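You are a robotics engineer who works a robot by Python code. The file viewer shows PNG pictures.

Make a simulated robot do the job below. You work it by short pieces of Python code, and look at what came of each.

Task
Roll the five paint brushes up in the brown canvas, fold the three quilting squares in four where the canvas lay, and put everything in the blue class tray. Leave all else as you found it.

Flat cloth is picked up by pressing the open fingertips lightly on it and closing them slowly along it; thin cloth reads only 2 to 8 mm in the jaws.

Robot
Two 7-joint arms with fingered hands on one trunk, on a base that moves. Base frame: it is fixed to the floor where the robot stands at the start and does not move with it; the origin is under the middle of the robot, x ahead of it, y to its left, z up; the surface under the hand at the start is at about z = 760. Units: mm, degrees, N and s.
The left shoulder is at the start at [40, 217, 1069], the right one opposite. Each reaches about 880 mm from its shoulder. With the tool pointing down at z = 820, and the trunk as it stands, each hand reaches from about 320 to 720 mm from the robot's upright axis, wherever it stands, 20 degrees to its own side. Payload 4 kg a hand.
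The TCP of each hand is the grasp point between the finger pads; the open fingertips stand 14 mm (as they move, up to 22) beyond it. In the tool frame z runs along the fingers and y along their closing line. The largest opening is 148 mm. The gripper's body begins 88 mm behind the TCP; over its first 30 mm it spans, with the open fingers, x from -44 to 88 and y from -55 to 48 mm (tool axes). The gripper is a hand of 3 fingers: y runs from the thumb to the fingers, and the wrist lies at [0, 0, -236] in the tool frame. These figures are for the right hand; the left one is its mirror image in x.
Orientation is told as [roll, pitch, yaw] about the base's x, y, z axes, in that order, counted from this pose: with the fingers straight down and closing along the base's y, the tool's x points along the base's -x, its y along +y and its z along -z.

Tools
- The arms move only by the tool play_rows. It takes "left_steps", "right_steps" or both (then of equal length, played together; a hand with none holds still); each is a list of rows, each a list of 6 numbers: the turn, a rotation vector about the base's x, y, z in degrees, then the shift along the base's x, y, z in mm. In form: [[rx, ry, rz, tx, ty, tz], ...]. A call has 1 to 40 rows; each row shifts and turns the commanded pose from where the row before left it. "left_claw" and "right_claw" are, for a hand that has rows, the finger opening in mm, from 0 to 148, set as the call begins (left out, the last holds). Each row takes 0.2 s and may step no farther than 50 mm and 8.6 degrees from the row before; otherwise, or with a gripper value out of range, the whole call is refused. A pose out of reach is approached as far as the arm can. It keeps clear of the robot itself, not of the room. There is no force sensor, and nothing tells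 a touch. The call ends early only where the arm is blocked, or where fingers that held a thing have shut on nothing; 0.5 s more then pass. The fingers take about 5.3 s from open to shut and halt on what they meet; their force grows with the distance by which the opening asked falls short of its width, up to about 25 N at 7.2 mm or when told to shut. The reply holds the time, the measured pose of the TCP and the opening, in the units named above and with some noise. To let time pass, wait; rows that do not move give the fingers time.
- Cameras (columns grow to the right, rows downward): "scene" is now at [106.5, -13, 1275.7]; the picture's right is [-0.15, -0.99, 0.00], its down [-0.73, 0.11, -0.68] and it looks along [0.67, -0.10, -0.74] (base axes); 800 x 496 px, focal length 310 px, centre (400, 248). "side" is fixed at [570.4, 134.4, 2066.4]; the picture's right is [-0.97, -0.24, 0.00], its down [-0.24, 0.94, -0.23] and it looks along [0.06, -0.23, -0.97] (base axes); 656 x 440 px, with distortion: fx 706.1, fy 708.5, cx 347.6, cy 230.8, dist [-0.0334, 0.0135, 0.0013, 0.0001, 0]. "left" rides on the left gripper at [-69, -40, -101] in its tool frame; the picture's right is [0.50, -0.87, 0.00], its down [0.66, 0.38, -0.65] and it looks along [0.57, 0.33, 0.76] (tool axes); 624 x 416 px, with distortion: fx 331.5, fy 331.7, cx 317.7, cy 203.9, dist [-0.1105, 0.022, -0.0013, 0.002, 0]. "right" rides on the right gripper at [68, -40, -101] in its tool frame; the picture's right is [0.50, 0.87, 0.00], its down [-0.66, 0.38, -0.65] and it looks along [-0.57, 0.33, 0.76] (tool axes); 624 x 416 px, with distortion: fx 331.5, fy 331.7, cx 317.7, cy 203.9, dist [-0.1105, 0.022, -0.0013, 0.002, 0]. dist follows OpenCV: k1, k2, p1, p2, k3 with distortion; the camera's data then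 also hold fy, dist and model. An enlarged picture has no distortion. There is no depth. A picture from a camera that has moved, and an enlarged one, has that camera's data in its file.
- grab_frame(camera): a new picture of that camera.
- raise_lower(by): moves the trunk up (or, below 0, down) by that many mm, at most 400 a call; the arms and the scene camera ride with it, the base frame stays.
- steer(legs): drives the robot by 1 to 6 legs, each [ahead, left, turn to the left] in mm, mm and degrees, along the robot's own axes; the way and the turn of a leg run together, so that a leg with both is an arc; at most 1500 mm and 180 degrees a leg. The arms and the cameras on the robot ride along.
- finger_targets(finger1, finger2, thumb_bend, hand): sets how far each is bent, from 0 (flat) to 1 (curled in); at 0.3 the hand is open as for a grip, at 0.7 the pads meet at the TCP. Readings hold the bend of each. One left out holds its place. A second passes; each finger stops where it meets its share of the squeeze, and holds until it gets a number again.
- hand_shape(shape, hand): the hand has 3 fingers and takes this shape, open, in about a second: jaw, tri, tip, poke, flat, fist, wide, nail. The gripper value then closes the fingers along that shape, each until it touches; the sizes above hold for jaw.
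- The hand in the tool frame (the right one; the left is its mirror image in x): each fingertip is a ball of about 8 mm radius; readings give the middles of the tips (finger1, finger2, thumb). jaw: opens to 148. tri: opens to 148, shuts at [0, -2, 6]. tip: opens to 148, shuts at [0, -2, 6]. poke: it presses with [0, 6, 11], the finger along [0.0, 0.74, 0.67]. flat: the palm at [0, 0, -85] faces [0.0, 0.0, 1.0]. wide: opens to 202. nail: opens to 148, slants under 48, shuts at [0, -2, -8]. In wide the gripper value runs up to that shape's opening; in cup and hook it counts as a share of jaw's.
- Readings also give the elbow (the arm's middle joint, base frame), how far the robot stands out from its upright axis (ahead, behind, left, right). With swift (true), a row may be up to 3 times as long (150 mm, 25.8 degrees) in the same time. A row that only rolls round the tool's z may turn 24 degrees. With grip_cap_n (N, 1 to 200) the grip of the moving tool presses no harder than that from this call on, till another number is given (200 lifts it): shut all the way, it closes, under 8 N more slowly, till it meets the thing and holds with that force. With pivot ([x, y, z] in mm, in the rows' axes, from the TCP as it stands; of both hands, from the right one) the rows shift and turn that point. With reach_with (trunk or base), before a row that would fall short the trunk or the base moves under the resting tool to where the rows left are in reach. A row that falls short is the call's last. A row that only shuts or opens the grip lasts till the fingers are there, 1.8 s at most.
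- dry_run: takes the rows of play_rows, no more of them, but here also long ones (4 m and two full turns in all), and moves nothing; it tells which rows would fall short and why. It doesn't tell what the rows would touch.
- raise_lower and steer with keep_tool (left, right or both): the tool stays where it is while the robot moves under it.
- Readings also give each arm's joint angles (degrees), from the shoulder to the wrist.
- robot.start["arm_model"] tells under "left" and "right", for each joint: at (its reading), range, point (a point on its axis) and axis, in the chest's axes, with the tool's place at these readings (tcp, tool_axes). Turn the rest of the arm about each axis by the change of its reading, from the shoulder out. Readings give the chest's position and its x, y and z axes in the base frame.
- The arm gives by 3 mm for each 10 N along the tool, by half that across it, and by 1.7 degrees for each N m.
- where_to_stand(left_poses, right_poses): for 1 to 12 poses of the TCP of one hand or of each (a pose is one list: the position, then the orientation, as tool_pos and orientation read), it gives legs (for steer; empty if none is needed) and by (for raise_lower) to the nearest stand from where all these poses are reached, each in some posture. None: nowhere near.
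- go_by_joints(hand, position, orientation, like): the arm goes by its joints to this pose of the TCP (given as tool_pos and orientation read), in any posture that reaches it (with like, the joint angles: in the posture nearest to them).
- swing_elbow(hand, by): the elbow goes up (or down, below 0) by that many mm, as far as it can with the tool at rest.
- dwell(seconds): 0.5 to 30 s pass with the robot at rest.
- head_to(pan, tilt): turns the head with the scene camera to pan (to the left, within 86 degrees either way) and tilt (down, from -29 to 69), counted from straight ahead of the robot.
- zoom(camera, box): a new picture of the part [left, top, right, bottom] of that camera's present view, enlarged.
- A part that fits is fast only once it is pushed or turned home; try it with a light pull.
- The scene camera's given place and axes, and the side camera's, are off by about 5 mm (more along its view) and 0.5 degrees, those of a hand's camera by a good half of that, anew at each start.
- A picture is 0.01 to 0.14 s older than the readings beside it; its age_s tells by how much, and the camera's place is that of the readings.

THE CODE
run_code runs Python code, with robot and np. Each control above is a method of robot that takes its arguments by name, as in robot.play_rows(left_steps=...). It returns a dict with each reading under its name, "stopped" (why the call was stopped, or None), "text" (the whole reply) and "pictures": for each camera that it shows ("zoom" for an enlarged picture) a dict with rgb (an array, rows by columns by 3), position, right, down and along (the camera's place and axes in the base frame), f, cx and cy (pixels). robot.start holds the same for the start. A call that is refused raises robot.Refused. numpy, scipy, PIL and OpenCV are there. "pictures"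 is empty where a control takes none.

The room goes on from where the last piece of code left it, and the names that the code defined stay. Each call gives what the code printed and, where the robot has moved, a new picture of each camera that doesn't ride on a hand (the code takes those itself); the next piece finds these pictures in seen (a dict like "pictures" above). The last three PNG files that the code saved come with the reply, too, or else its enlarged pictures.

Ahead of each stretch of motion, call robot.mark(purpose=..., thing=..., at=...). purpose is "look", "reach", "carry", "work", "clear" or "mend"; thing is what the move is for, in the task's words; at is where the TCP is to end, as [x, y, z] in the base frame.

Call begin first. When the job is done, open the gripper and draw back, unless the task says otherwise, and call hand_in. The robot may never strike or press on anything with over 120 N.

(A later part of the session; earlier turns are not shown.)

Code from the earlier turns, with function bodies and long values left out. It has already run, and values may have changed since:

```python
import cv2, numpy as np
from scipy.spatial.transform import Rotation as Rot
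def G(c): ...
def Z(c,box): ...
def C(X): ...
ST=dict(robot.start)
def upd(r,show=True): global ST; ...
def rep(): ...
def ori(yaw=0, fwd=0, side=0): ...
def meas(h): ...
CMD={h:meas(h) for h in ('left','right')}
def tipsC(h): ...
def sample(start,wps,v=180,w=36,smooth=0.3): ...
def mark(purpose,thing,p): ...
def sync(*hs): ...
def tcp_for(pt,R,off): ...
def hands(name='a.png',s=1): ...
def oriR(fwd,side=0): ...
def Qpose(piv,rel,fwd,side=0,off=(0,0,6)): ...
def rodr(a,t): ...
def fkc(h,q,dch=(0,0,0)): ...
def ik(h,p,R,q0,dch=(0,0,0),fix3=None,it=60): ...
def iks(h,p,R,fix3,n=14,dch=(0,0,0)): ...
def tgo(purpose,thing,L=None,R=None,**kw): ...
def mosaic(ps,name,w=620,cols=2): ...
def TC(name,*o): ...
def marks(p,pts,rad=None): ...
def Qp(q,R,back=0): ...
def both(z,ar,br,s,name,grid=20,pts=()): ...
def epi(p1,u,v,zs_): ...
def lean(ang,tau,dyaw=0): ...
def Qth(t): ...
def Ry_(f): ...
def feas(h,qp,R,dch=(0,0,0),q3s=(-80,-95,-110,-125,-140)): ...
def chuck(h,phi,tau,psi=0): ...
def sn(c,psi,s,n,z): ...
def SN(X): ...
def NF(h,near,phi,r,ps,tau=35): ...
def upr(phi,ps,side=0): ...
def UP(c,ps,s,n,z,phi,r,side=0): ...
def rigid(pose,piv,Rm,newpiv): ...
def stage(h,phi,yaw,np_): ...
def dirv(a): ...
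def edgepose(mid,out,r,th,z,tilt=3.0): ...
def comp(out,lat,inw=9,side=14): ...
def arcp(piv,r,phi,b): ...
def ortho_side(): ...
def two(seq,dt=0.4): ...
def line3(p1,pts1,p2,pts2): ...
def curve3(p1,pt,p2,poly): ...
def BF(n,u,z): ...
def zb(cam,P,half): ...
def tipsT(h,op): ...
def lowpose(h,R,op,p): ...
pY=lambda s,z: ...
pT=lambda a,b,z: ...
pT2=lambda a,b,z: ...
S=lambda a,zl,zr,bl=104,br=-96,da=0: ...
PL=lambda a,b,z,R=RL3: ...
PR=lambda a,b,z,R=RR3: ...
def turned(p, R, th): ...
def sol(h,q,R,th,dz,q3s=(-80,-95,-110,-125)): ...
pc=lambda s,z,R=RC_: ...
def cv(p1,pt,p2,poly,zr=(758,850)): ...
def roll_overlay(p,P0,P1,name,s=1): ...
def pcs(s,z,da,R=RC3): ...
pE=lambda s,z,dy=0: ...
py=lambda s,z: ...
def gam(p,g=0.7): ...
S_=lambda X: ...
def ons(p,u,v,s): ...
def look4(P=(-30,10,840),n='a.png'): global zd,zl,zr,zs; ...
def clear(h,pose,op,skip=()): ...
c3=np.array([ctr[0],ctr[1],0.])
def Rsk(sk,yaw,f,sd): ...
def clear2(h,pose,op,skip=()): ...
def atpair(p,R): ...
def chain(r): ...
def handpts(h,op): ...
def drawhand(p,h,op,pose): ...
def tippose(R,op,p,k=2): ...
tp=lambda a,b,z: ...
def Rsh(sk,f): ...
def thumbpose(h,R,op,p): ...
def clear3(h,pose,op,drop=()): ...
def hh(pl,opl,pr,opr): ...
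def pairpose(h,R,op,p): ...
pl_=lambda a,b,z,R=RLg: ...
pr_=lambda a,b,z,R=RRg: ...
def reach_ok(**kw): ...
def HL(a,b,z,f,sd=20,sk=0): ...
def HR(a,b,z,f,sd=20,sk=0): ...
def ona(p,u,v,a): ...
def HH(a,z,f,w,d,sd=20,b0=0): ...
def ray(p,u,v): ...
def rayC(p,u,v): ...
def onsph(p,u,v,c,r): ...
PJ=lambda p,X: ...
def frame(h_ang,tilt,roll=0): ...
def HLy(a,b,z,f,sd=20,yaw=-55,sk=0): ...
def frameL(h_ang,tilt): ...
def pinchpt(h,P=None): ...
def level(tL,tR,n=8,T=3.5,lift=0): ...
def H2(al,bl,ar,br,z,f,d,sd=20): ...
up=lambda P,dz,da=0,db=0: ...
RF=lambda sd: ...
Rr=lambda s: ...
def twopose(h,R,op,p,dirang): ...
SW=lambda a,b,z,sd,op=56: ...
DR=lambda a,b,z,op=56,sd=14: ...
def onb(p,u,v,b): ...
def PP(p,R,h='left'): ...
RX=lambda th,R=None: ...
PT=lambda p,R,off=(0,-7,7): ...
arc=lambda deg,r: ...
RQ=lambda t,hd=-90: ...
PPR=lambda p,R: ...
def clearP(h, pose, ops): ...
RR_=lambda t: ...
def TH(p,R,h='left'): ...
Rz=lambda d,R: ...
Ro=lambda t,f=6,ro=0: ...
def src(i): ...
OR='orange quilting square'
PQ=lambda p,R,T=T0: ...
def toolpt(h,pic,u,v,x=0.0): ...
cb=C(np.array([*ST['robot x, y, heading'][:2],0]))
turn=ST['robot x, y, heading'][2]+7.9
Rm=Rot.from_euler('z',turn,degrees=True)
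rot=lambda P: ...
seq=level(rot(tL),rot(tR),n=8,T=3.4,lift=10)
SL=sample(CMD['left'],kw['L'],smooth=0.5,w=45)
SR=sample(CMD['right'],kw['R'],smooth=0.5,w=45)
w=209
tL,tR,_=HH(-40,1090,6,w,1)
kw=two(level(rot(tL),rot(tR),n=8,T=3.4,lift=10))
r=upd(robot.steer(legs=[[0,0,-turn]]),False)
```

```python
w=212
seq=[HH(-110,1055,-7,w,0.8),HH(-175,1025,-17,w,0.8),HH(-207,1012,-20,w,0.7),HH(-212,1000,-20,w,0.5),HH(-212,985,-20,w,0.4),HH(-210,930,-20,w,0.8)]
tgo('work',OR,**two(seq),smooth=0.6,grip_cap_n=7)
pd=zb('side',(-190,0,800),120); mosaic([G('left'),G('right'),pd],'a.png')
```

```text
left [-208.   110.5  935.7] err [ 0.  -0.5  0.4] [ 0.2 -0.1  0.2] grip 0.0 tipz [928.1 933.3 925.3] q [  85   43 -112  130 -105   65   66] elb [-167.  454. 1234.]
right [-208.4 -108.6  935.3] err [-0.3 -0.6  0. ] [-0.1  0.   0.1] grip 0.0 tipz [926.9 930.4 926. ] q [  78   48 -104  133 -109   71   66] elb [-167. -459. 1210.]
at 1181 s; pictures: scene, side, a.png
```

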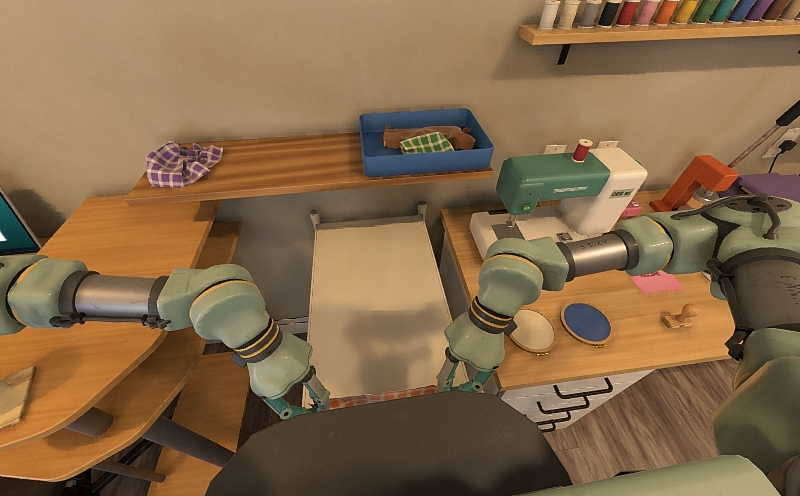

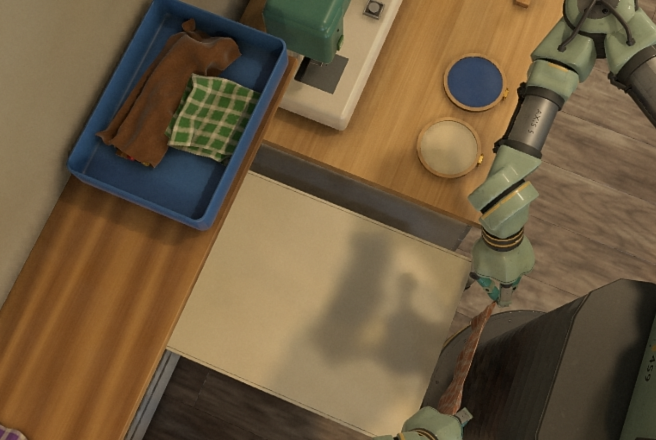

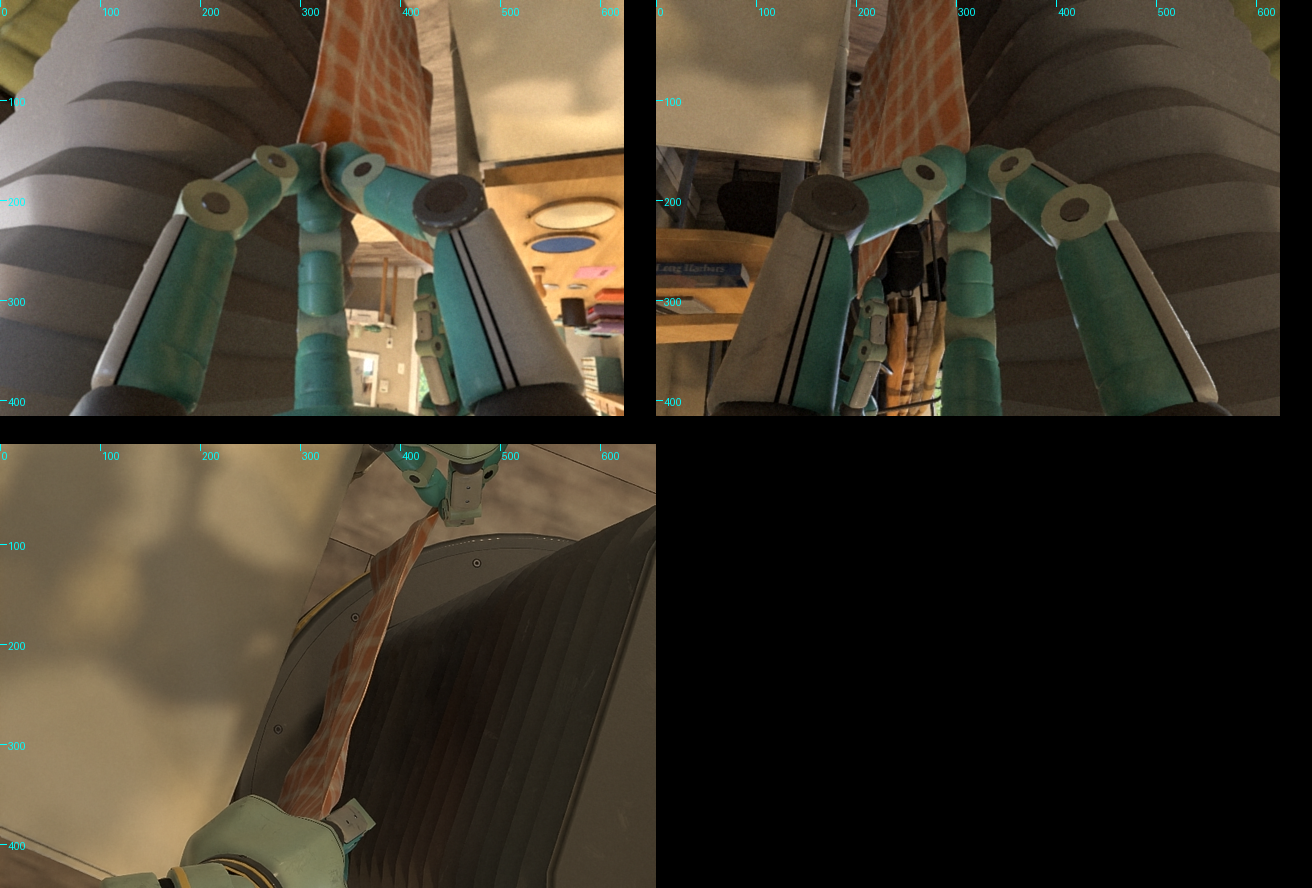

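```python
def HS(a,z,f,w,d,b0=0,sk=4,sd=20): return (HL(a,b0+w/2+3,z,f,sd),HR(a+sk,b0-w/2,z,f,sd),d)
seq=[HS(-165,905,-15,w,0.5,sk=1),HS(-100,870,-6,w,0.6,sk=3),HS(-30,842,4,w,0.6),HS(60,820,14,w,0.7),HS(152,812,21,w,0.8)]
tgo('work',OR,**two(seq),smooth=0.5,grip_cap_n=7)
ps=zb('scene',(40,0,780),100); pd=zb('side',(40,0,780),120); mosaic([ps,pd],'a.png'); both(762,(-100,170),(-160,160),2.8,'b.png')
```

```text
left [150.4 111.2 816.9] err [ 0.4  0.1 -0.4] [-0.  -0.2 -0.1] grip 0.0 tipz [804.7 811.  812.7] q [  72   24 -107   69 -109   39   34] elb [-122.  350. 1160.]
right [ 154.6 -108.5  816.7] err [ 0.6 -0.4 -0.6] [ 0.2 -0.1  0.1] grip 0.0 tipz [807.7 811.1 814.5] q [  69   29 -100   71 -115   42   35] elb [-120. -356. 1148.]
at 1185 s; pictures: scene, side, a.png, b.png
```

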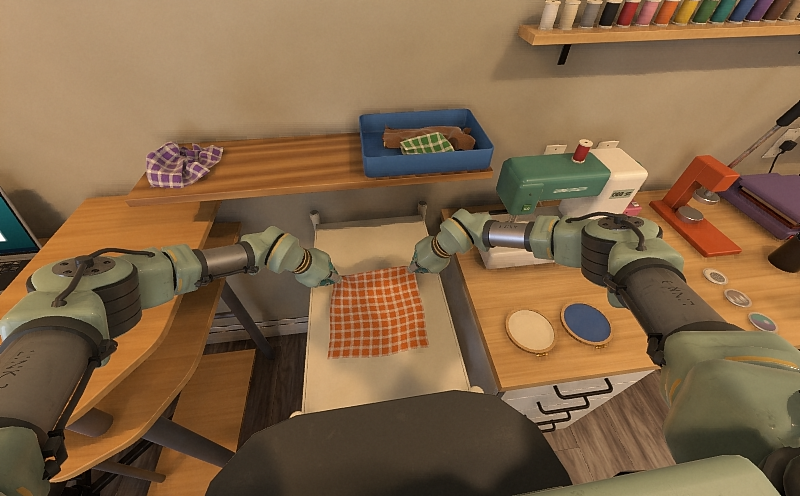

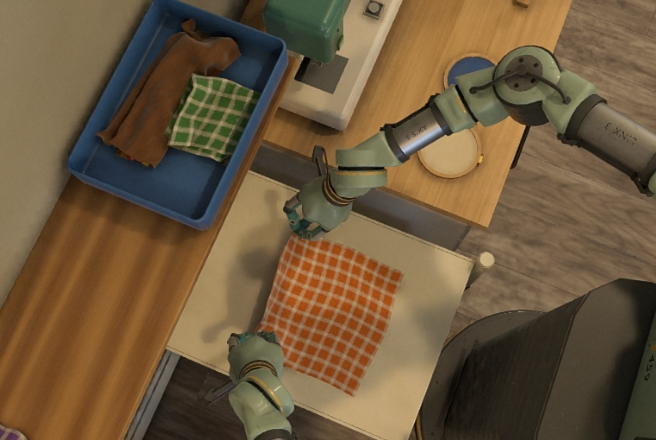

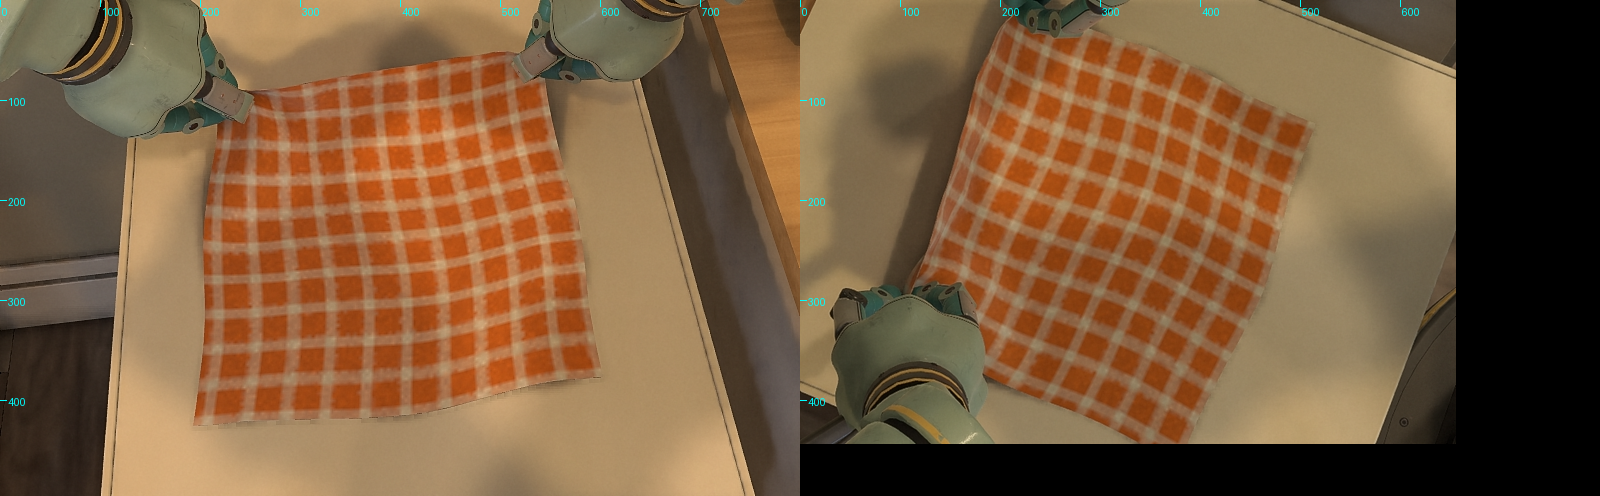

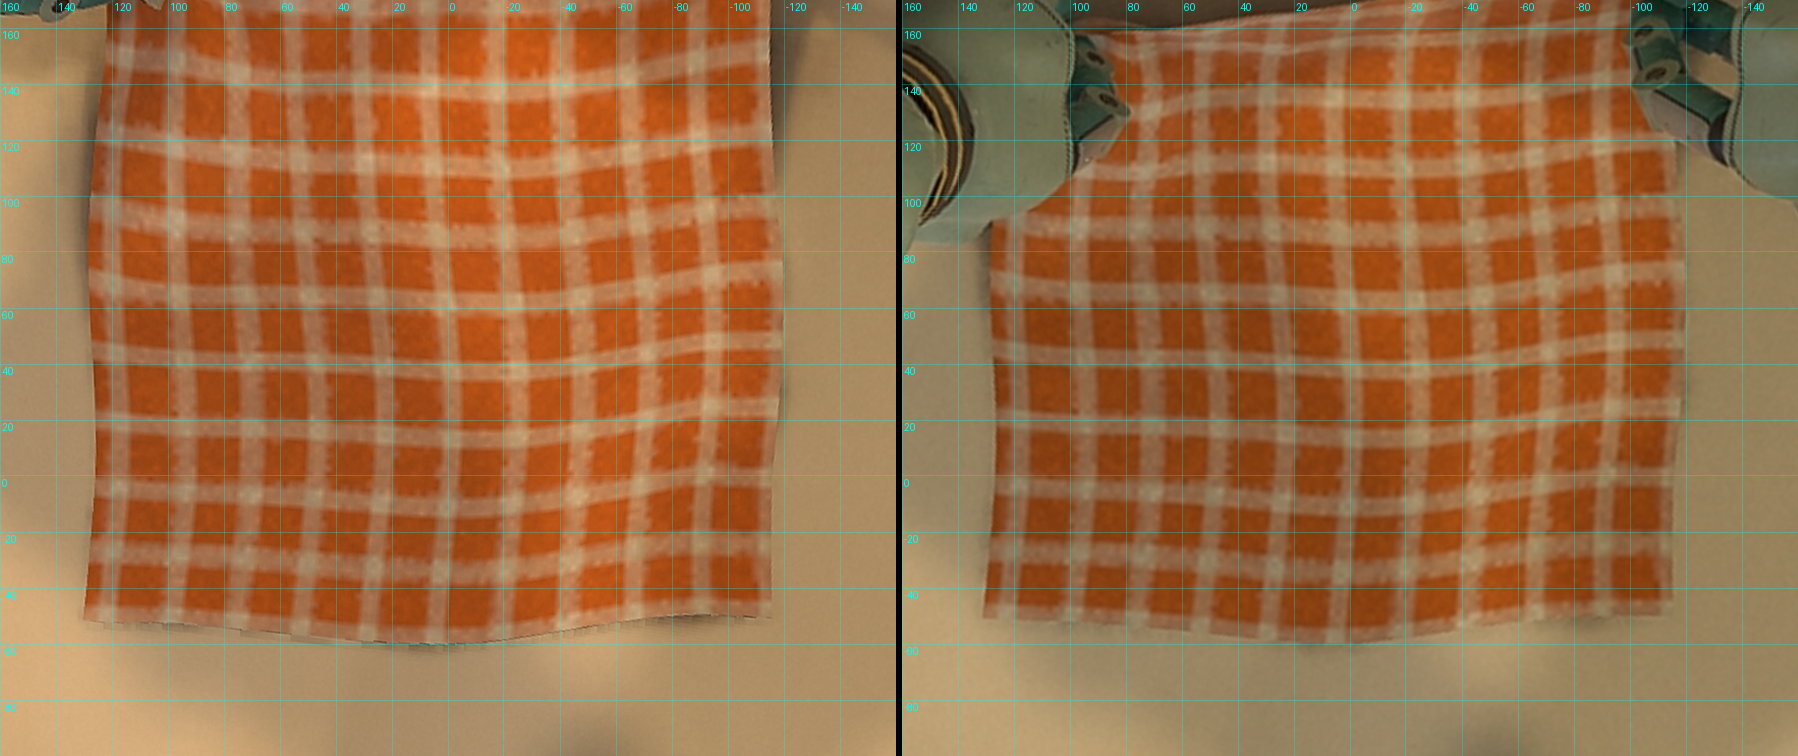

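```python
seq=[H2(130,110,132,-106,835,21,0.4),H2(83,111,82,-105.5,858,21,0.5),H2(33,112,29,-105,855,19,0.5),H2(-8,112.5,-15,-104.5,828,18,0.5),H2(-29,112.5,-37,-104,796,18,0.5),H2(-29,112.5,-37,-104,778,18,0.6)]
tgo('work',OR,**two(seq),smooth=0.5,grip_cap_n=7)
ps=zb('scene',(0,0,780),100); pd=zb('side',(0,0,780),120); mosaic([ps,pd,G('left'),G('right')],'a.png'); both(764,(-100,110),(-160,160),2.8,'b.png')
```

```text
left [-30.7 114.6 784.2] err [0.  0.1 0.3] [-0.2 -0.3  0. ] grip 0.0 tipz [772.1 778.5 779.5] q [  65   38 -110  106 -154   49   74] elb [-179.  428. 1132.]
right [ -38.4 -106.5  783.8] err [ 0.3 -0.5  0.4] [ 0.1 -0.1 -0.1] grip 0.0 tipz [774.7 778.1 781. ] q [  60   42 -105  110 -158   53   74] elb [-178. -429. 1120.]
at 1189 s; pictures: scene, side, a.png, b.png
```

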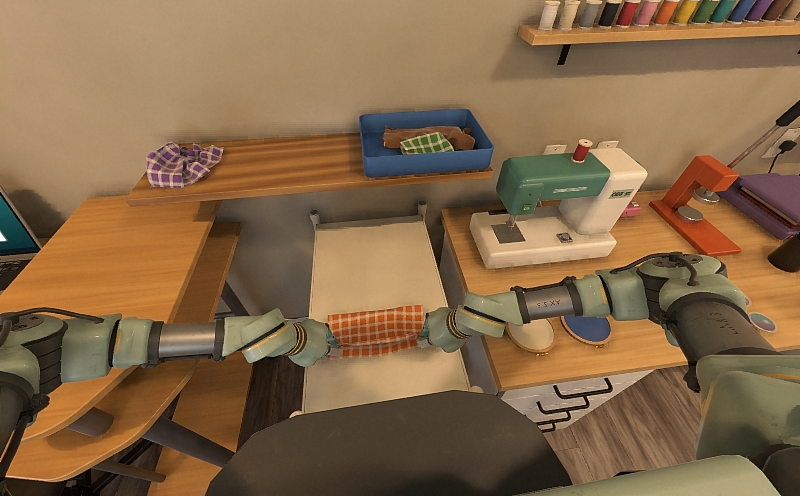

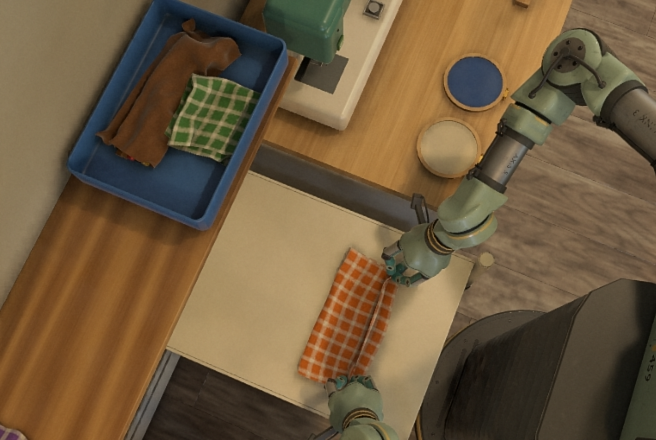

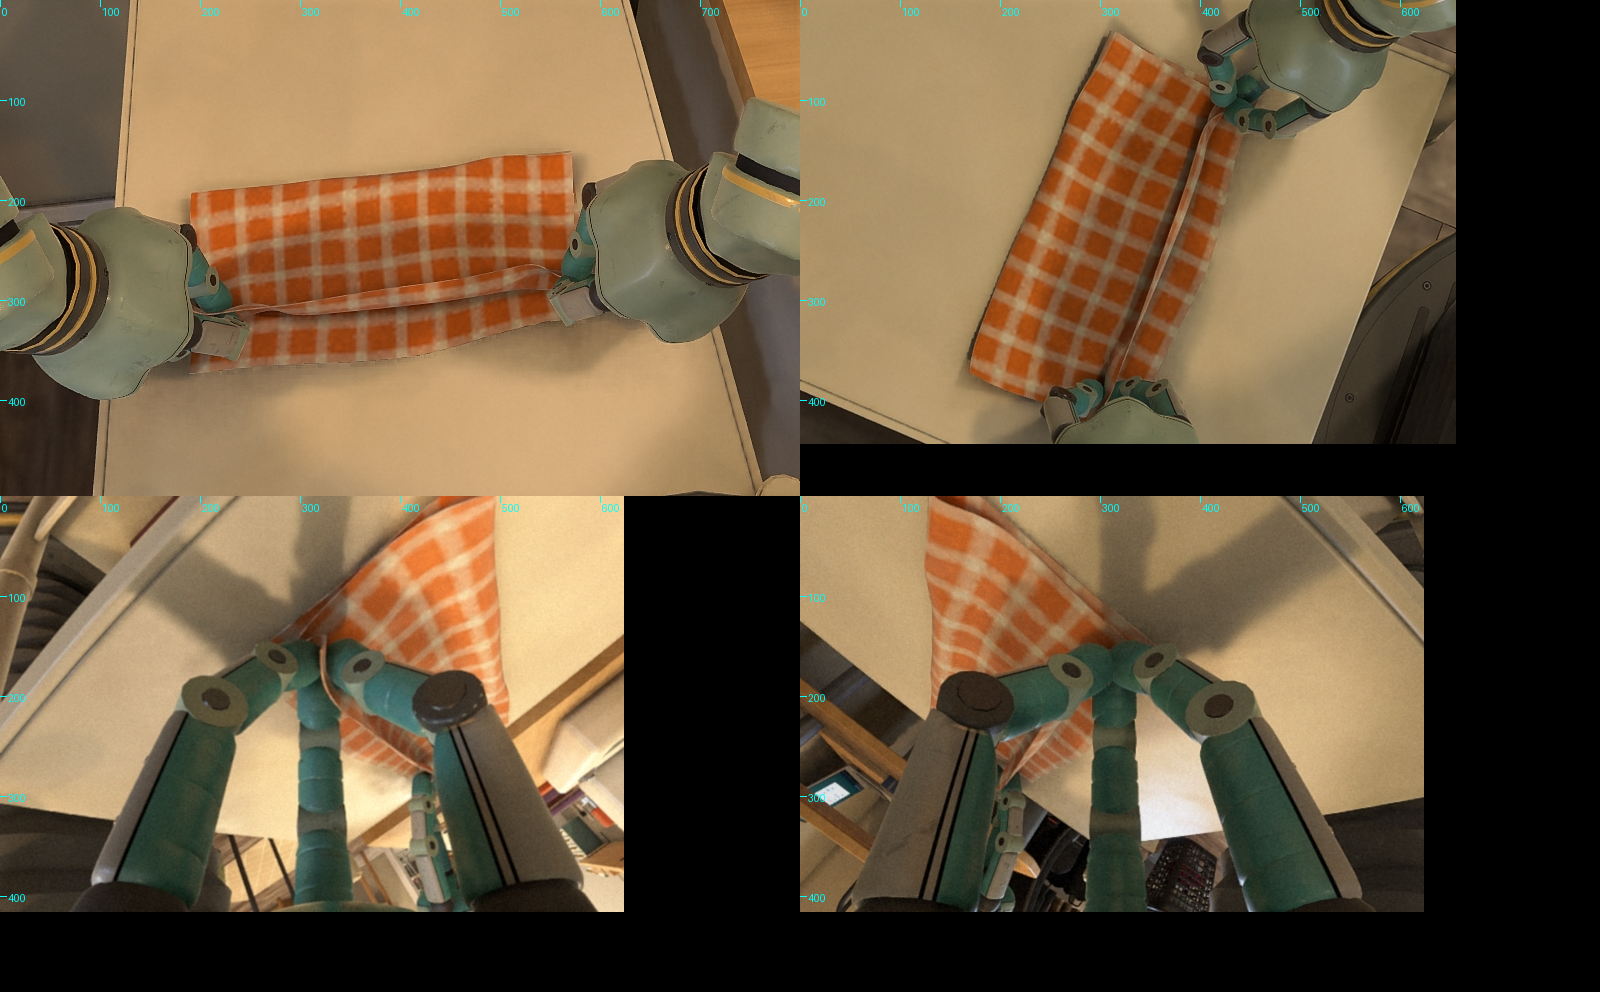

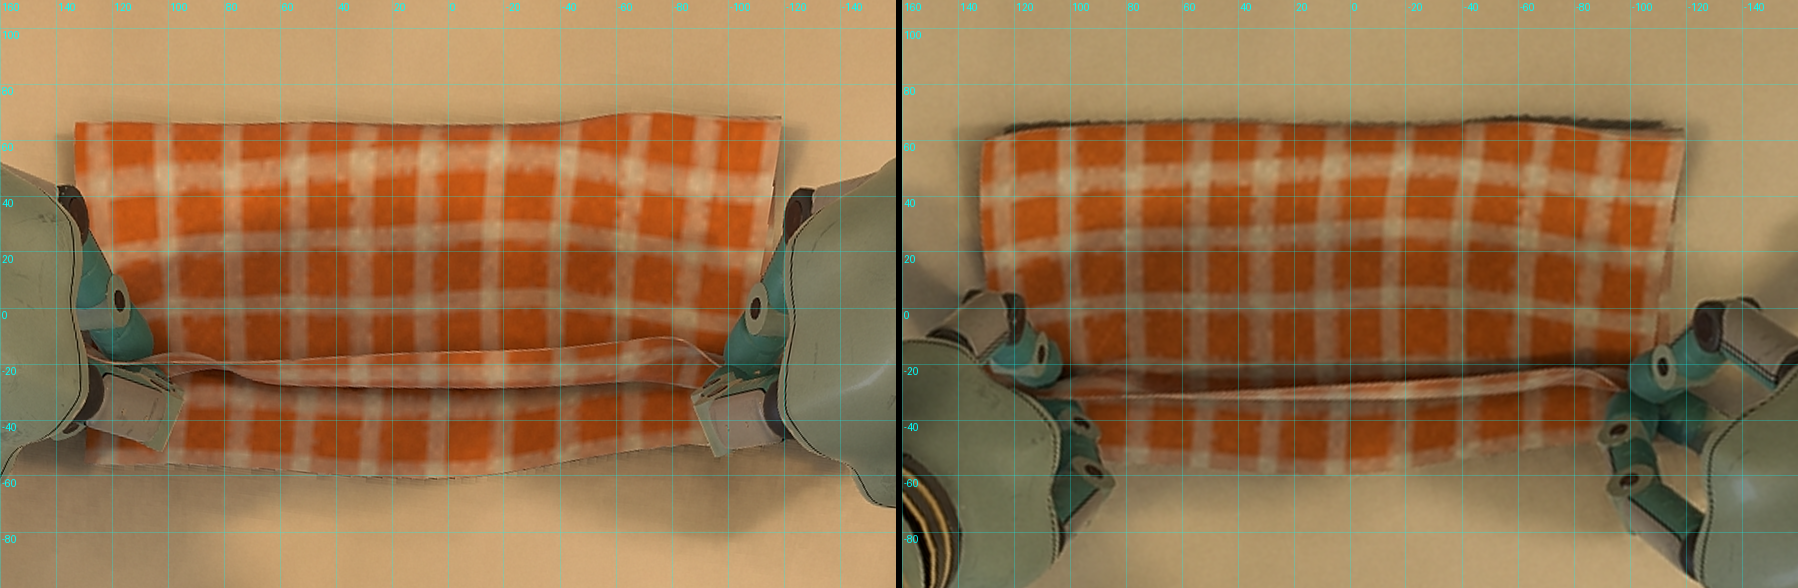

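```python
s2=[H2(-31,112,-39,-103.5,781,18,0.5),H2(-44,112,-52,-104,783,18,0.6),H2(-66,120,-72,-112,790,16,0.5),H2(-72,130,-76,-125,830,10,0.5)]
tgo('clear',OR,**two(s2),smooth=0.3,lc=26,rc=26)
ps=zb('scene',(0,0,770),100); pd=zb('side',(0,0,770),120); mosaic([ps,pd,G('left'),G('right')],'a.png'); both(764,(-100,110),(-160,160),2.8,'b.png')
```

```text
left [-72.9 131.5 836.6] err [ 0.1 -0.5  0.5] [ 0.3 -0.2  0.1] grip 27.3 tipz [823.4 834.9 834.2] q [  74   43 -113  117 -142   53   71] elb [-179.  455. 1180.]
right [ -76.9 -128.1  835.3] err [ 0.1 -1.1 -0.3] [ 0.3  0.  -0.2] grip 26.8 tipz [821.3 834.  832.9] q [  68   48 -107  120 -145   57   69] elb [-183. -459. 1163.]
at 1193 s; pictures: scene, side, a.png, b.png
```

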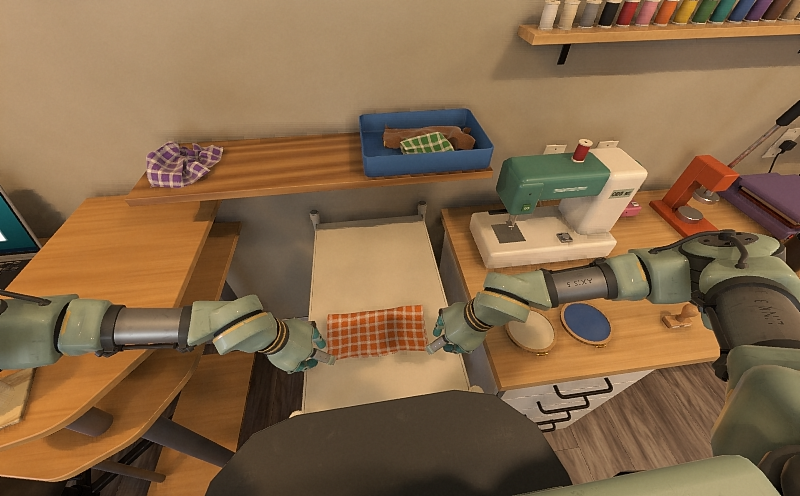

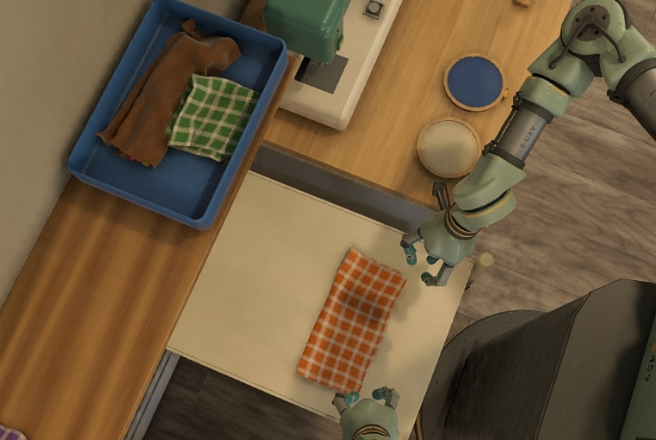

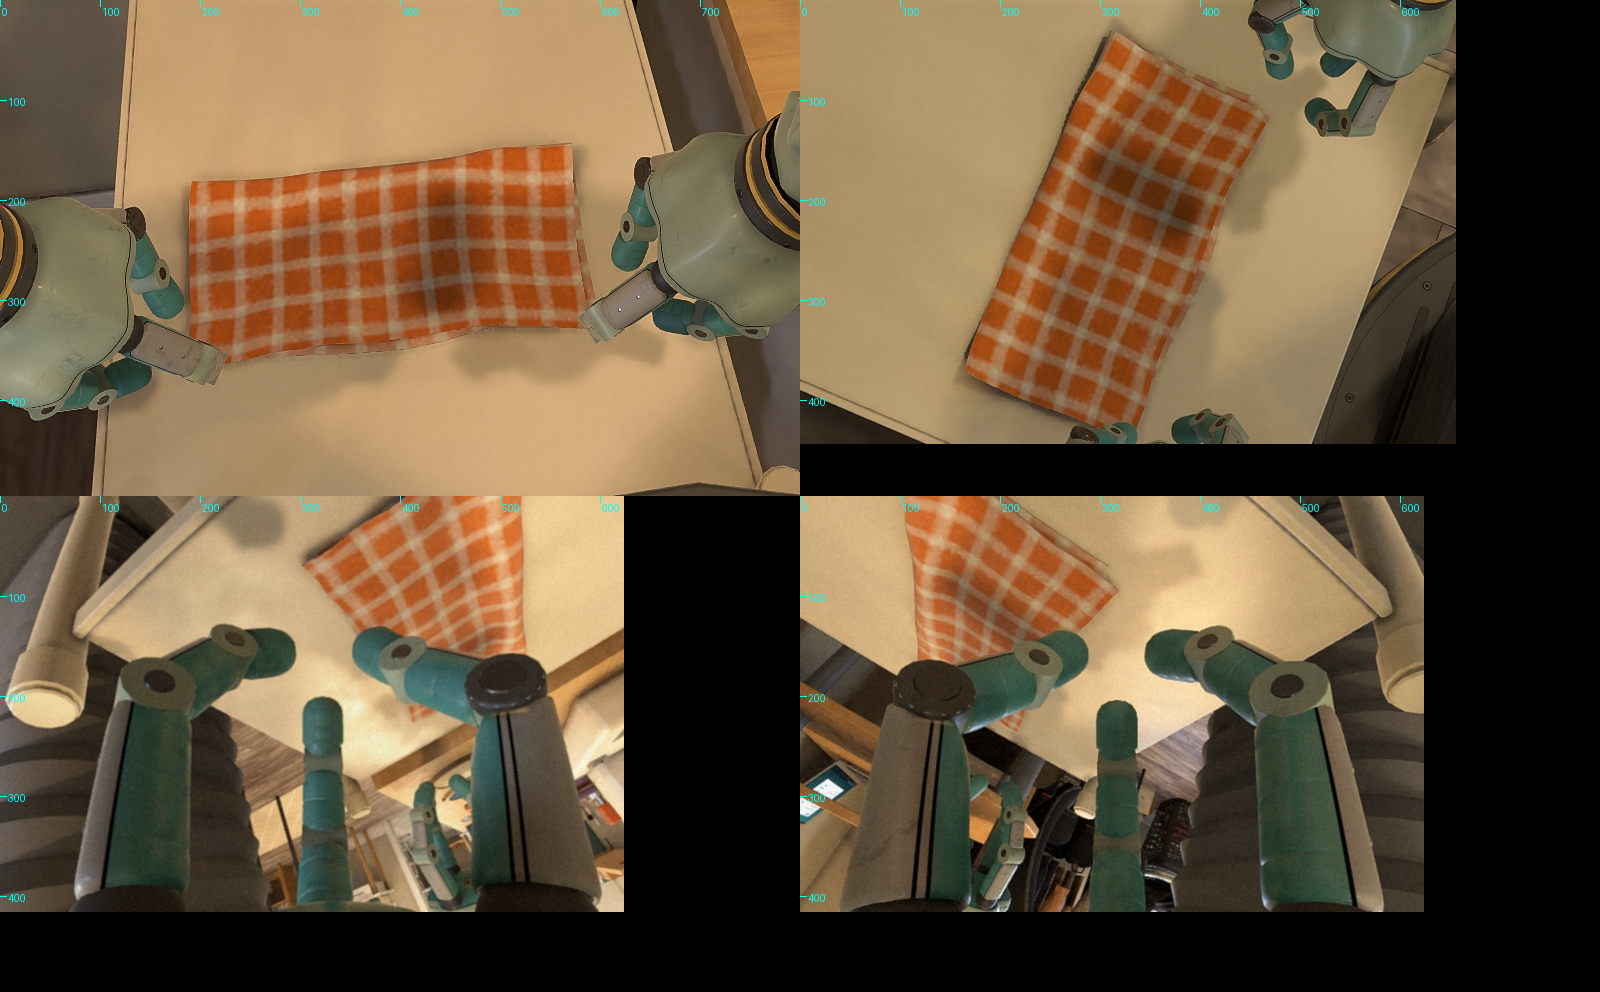

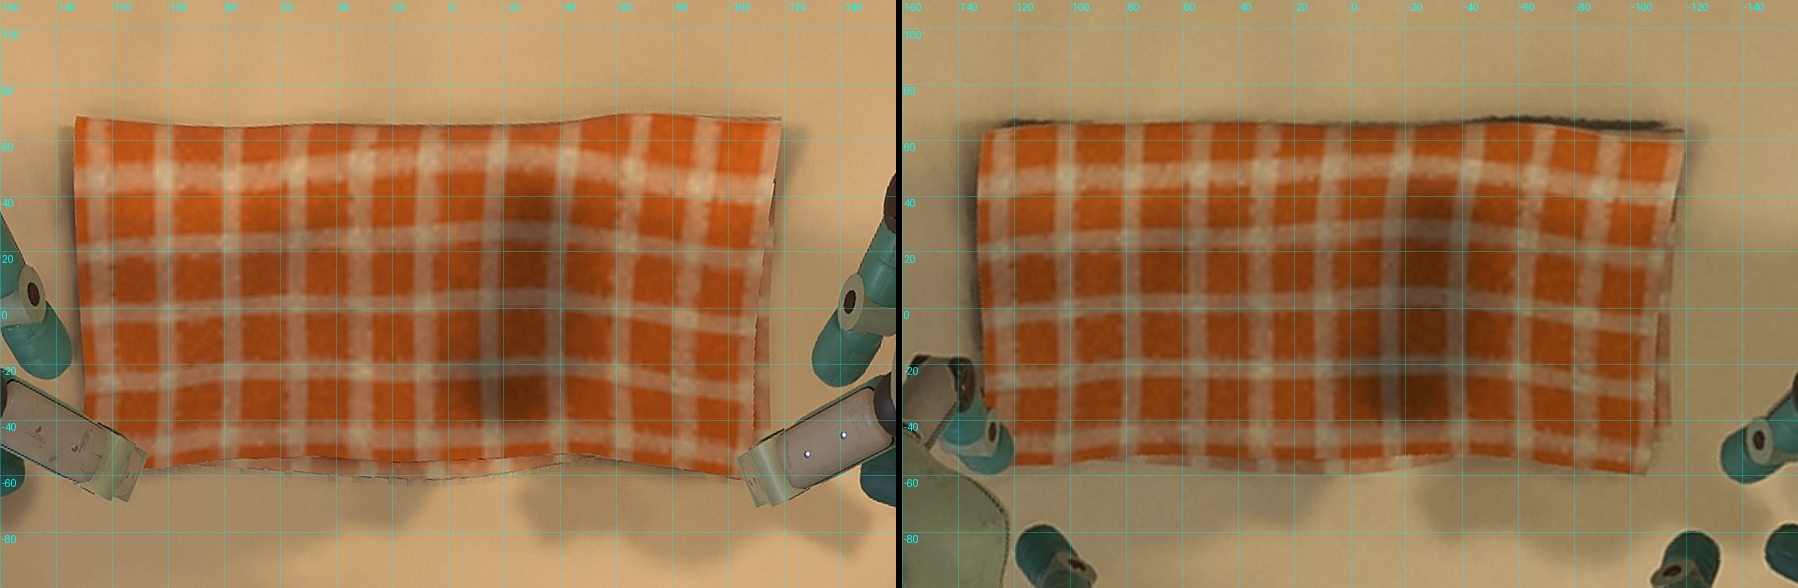

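```python
E=edgepose((4,-100),270,28,30,768.0,3)
Lw=Qp((-70,340,1060),ori(70,5,-15))
Rr=lambda s,f=10: ori(120,f,-s)
fold=[Qp((4,-72,828),Rr(6,3))+(90,),Qp((4,-35,844),Rr(14,6))+(95,),Qp((4,0,845),Rr(21))+(90,),Qp((4,29,837),Rr(26))+(75,),Qp((4,54,816),Rr(26))+(70,),Qp((4,69,793),Rr(25))+(60,)]
rel=[Qp((4,82,789),Rr(22)),Qp((4,90,789),Rr(20)),Qp((4,120,787),Rr(12)),Qp((4,150,790),Rr(5))]
print([hh(Lw,26,p,26) for p in fold+rel],reach_ok(L=[Lw],R=[up(E,22),E]+fold+rel))
tgo('reach',OR,L=[Qp((-72,200,920),ori(85,8,-18))+(170,),Lw+(170,)],R=[up(E,22)+(100,),up(E,6)+(45,),E+(15,)],rc=40,grip_cap_n=200)
print(tipsC('right'))
ps=zb('scene',(4,-100,765),55); pd=zb('side',(4,-100,765),60); mosaic([ps,pd,G('right')],'a.png')
```

```text
[317, 247, 187, 145, 128, 126, 123, 120, 114, 108] True
left [ -71.1  342.  1065.2] err [-0.6  0.4 -0.6] [ 0.1 -0.   0.2] grip 27.3 tipz [1054.  1061.1 1062.4] q [ 116   72 -118  117 -100   84   -5] elb [-324.  561. 1320.]
right [   4.1 -113.   776.1] err [0.1 0.6 1.4] [0.  0.1 0.1] grip 40.4 tipz [771.8 768.9 768. ] q [  78   20 -121   86 -121   67   26] elb [ -91. -308. 1180.]
[[   4.  -141.3  771.8]
 [ -19.8  -99.8  768.9]
 [  28.3  -99.2  768. ]]
at 1195 s; pictures: scene, side, a.png
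```

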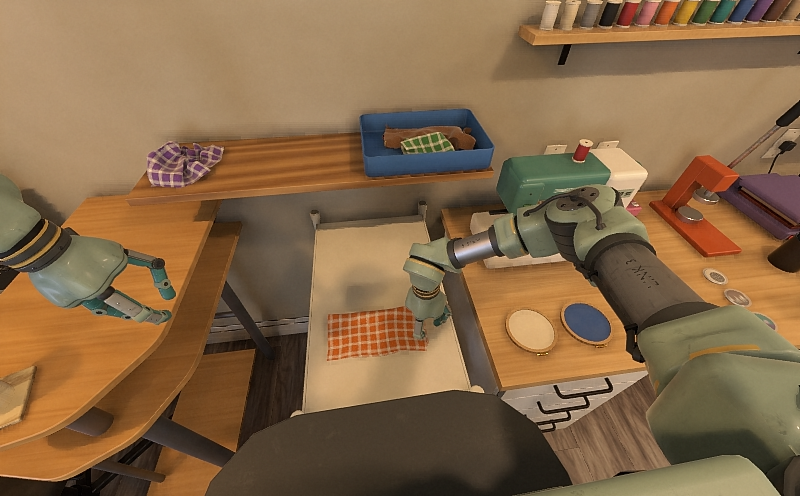

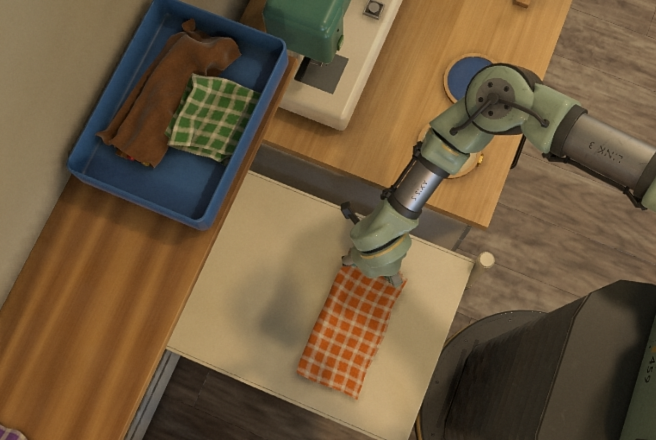

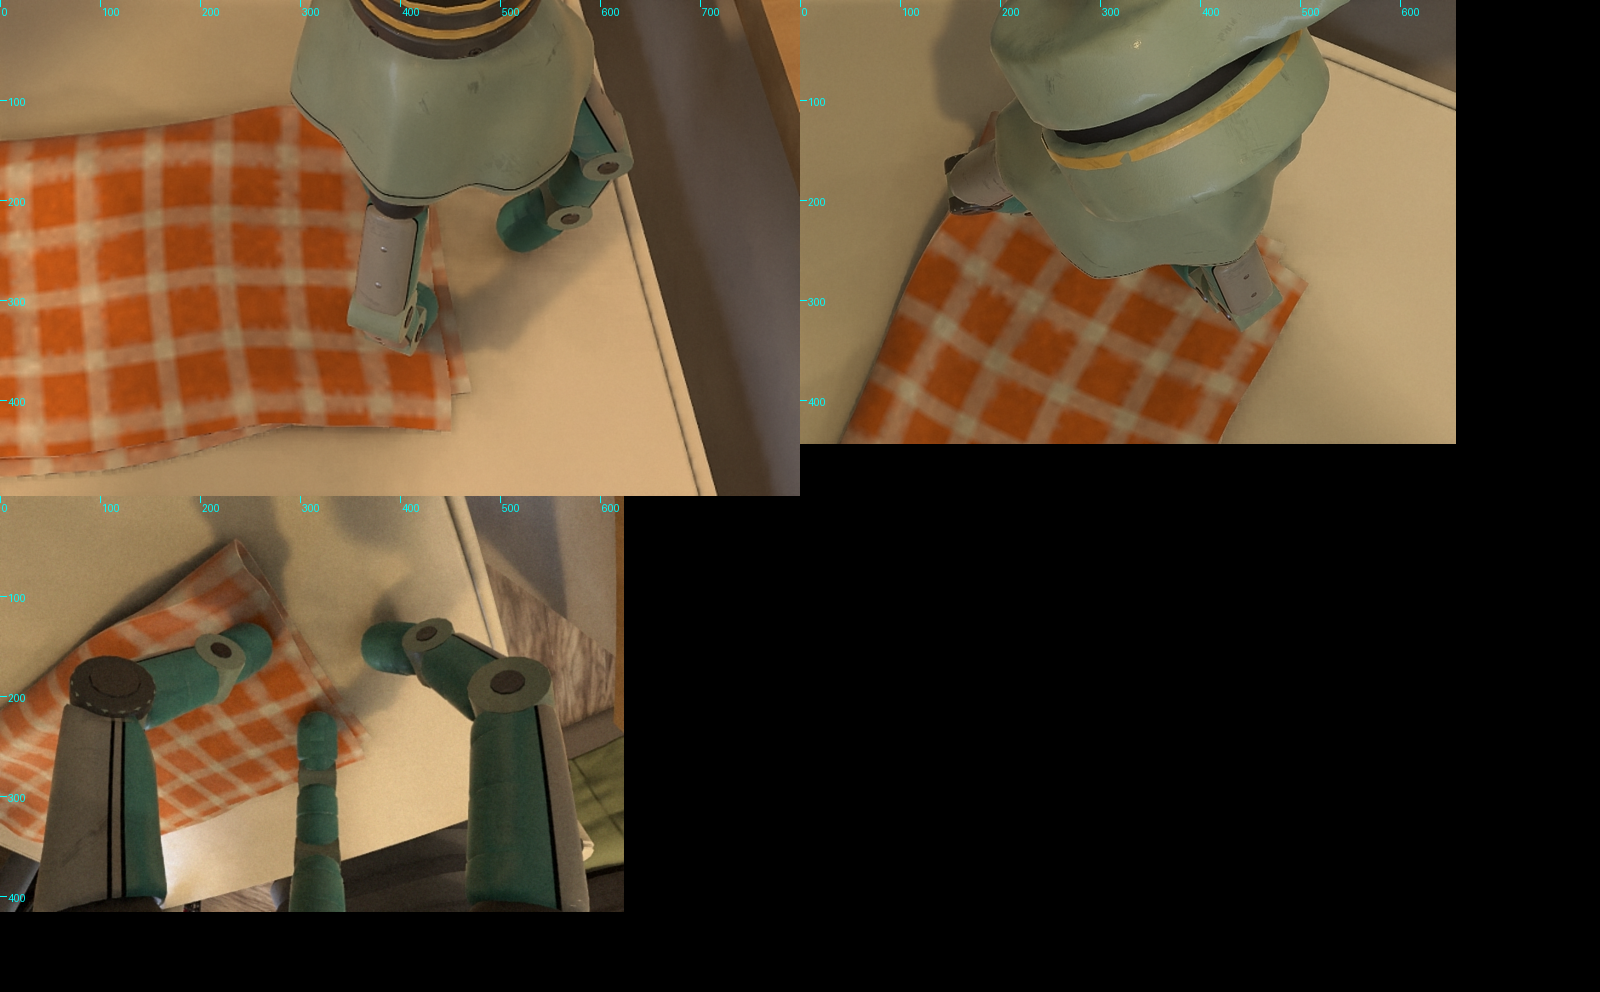

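```python
E2=up(E,0,0,9)
tgo('reach',OR,R=[E2+(6.5,),('wait',0.2)],rc=0,smooth=0.1,grip_cap_n=200)
print(ST['right_fingertips']); p0=G('right'); z0=Z('right',[200,60,420,207]); ps=zb('scene',(4,-100,775),55)
mosaic([p0,z0,ps],'a.png')
```

```text
right [   5.  -105.2  776.5] err [ 1.  -0.5  1.8] [-0.1  0.  -0. ] grip 0.0 tipz [770.  770.6 769.9] q [  77   19 -121   85 -121   68   26] elb [ -89. -301. 1179.]
[[4.9, 3.5, 6.8], [-6.4, 4.9, 5.7], [-0.3, -8.3, 6.4]]
at 1200 s; pictures: scene, side, a.png
```

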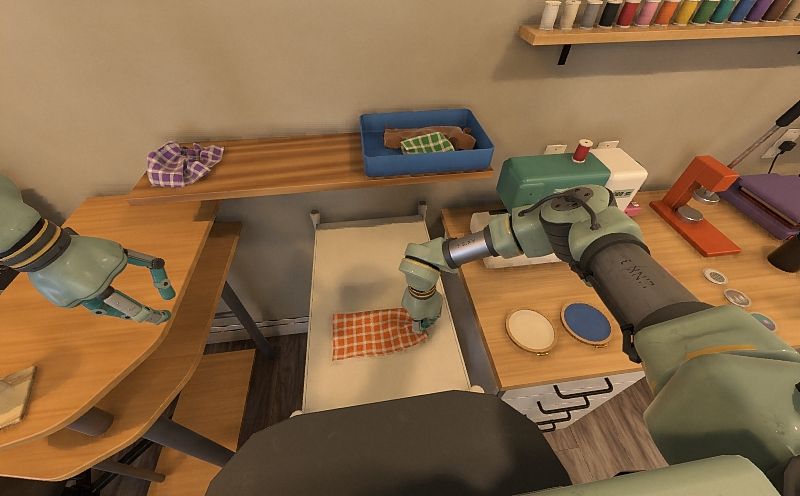

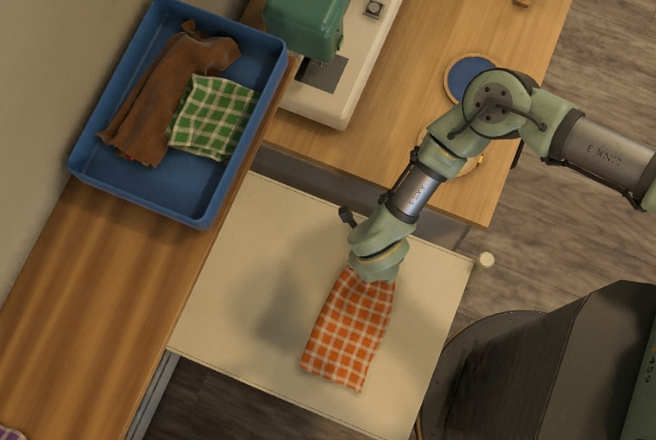

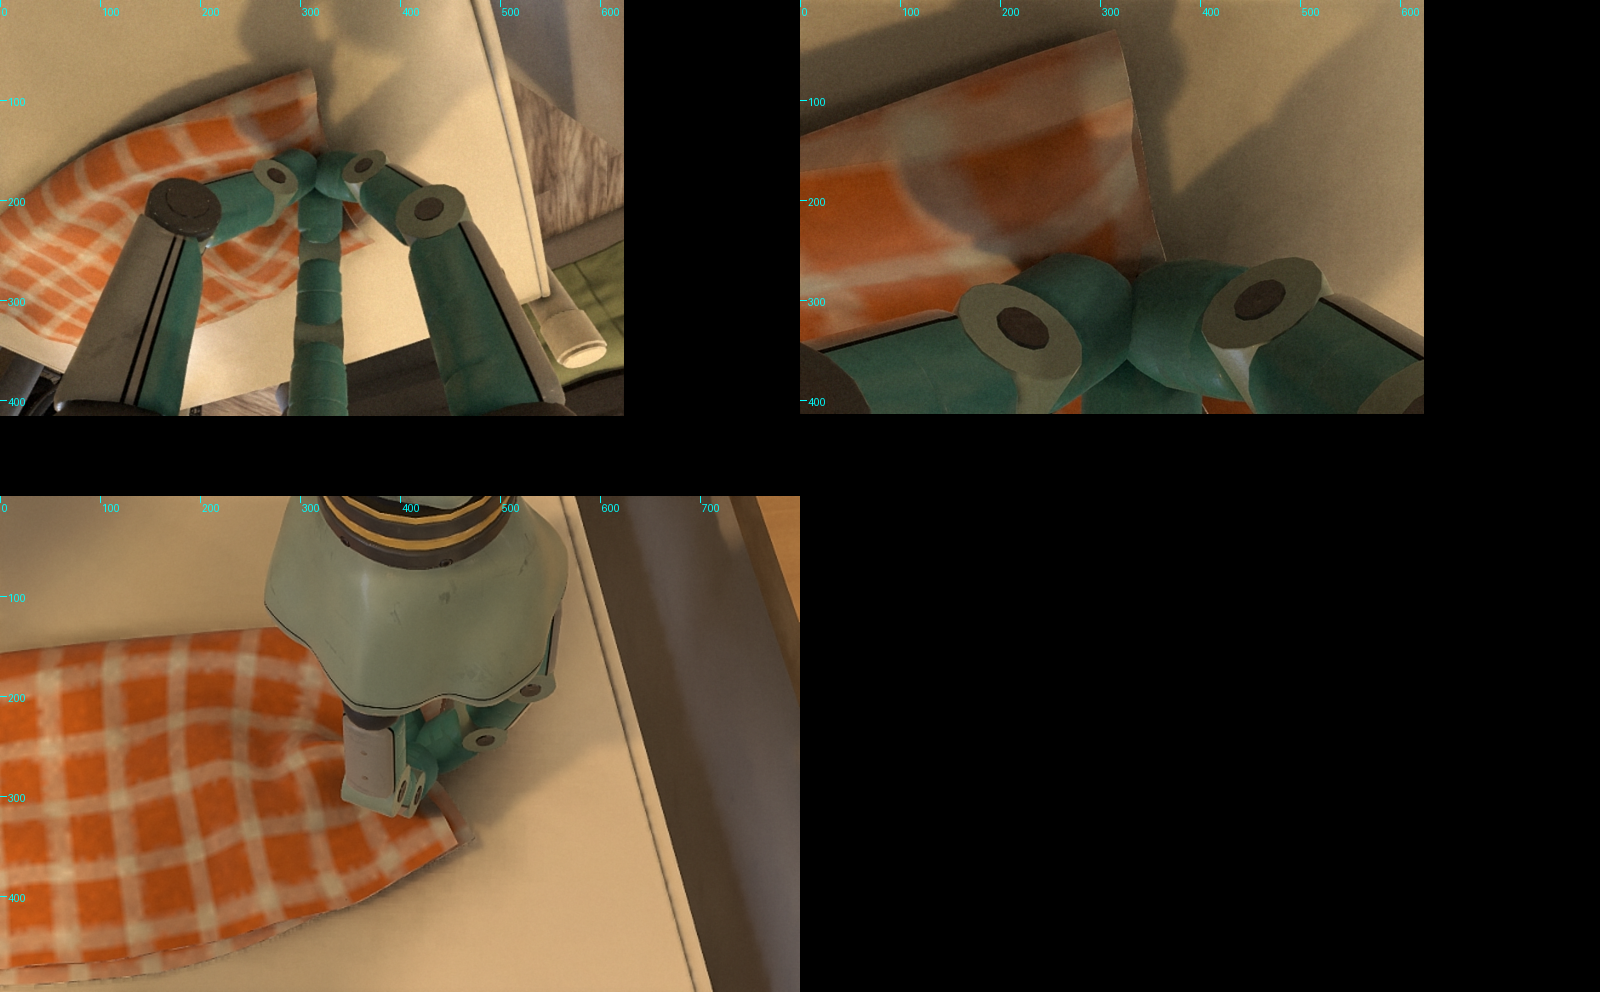

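```python
tgo('work',OR,R=[up(E2,10,0,1)+(25,),up(E2,34,0,10)+(50,)],grip_cap_n=8)
print(ST['right_fingertips'])
ps=zb('scene',(4,-80,775),65); pd=zb('side',(4,-80,775),75); mosaic([ps,pd,G('left'),G('right')],'a.png'); both(764,(-100,110),(-160,160),2.8,'b.png')
```

```text
right [  4.5 -95.3 808.4] err [ 0.5 -0.6 -0.3] [-0.1  0.2 -0. ] grip 0.0 tipz [800.9 802.2 801.7] q [  81   19 -120   89 -120   71   27] elb [ -84. -301. 1201.]
[[5.9, 4.5, 7.9], [-6.1, 6.1, 6.1], [-0.6, -7.5, 6.5]]
at 1202 s; pictures: scene, side, a.png, b.png
```

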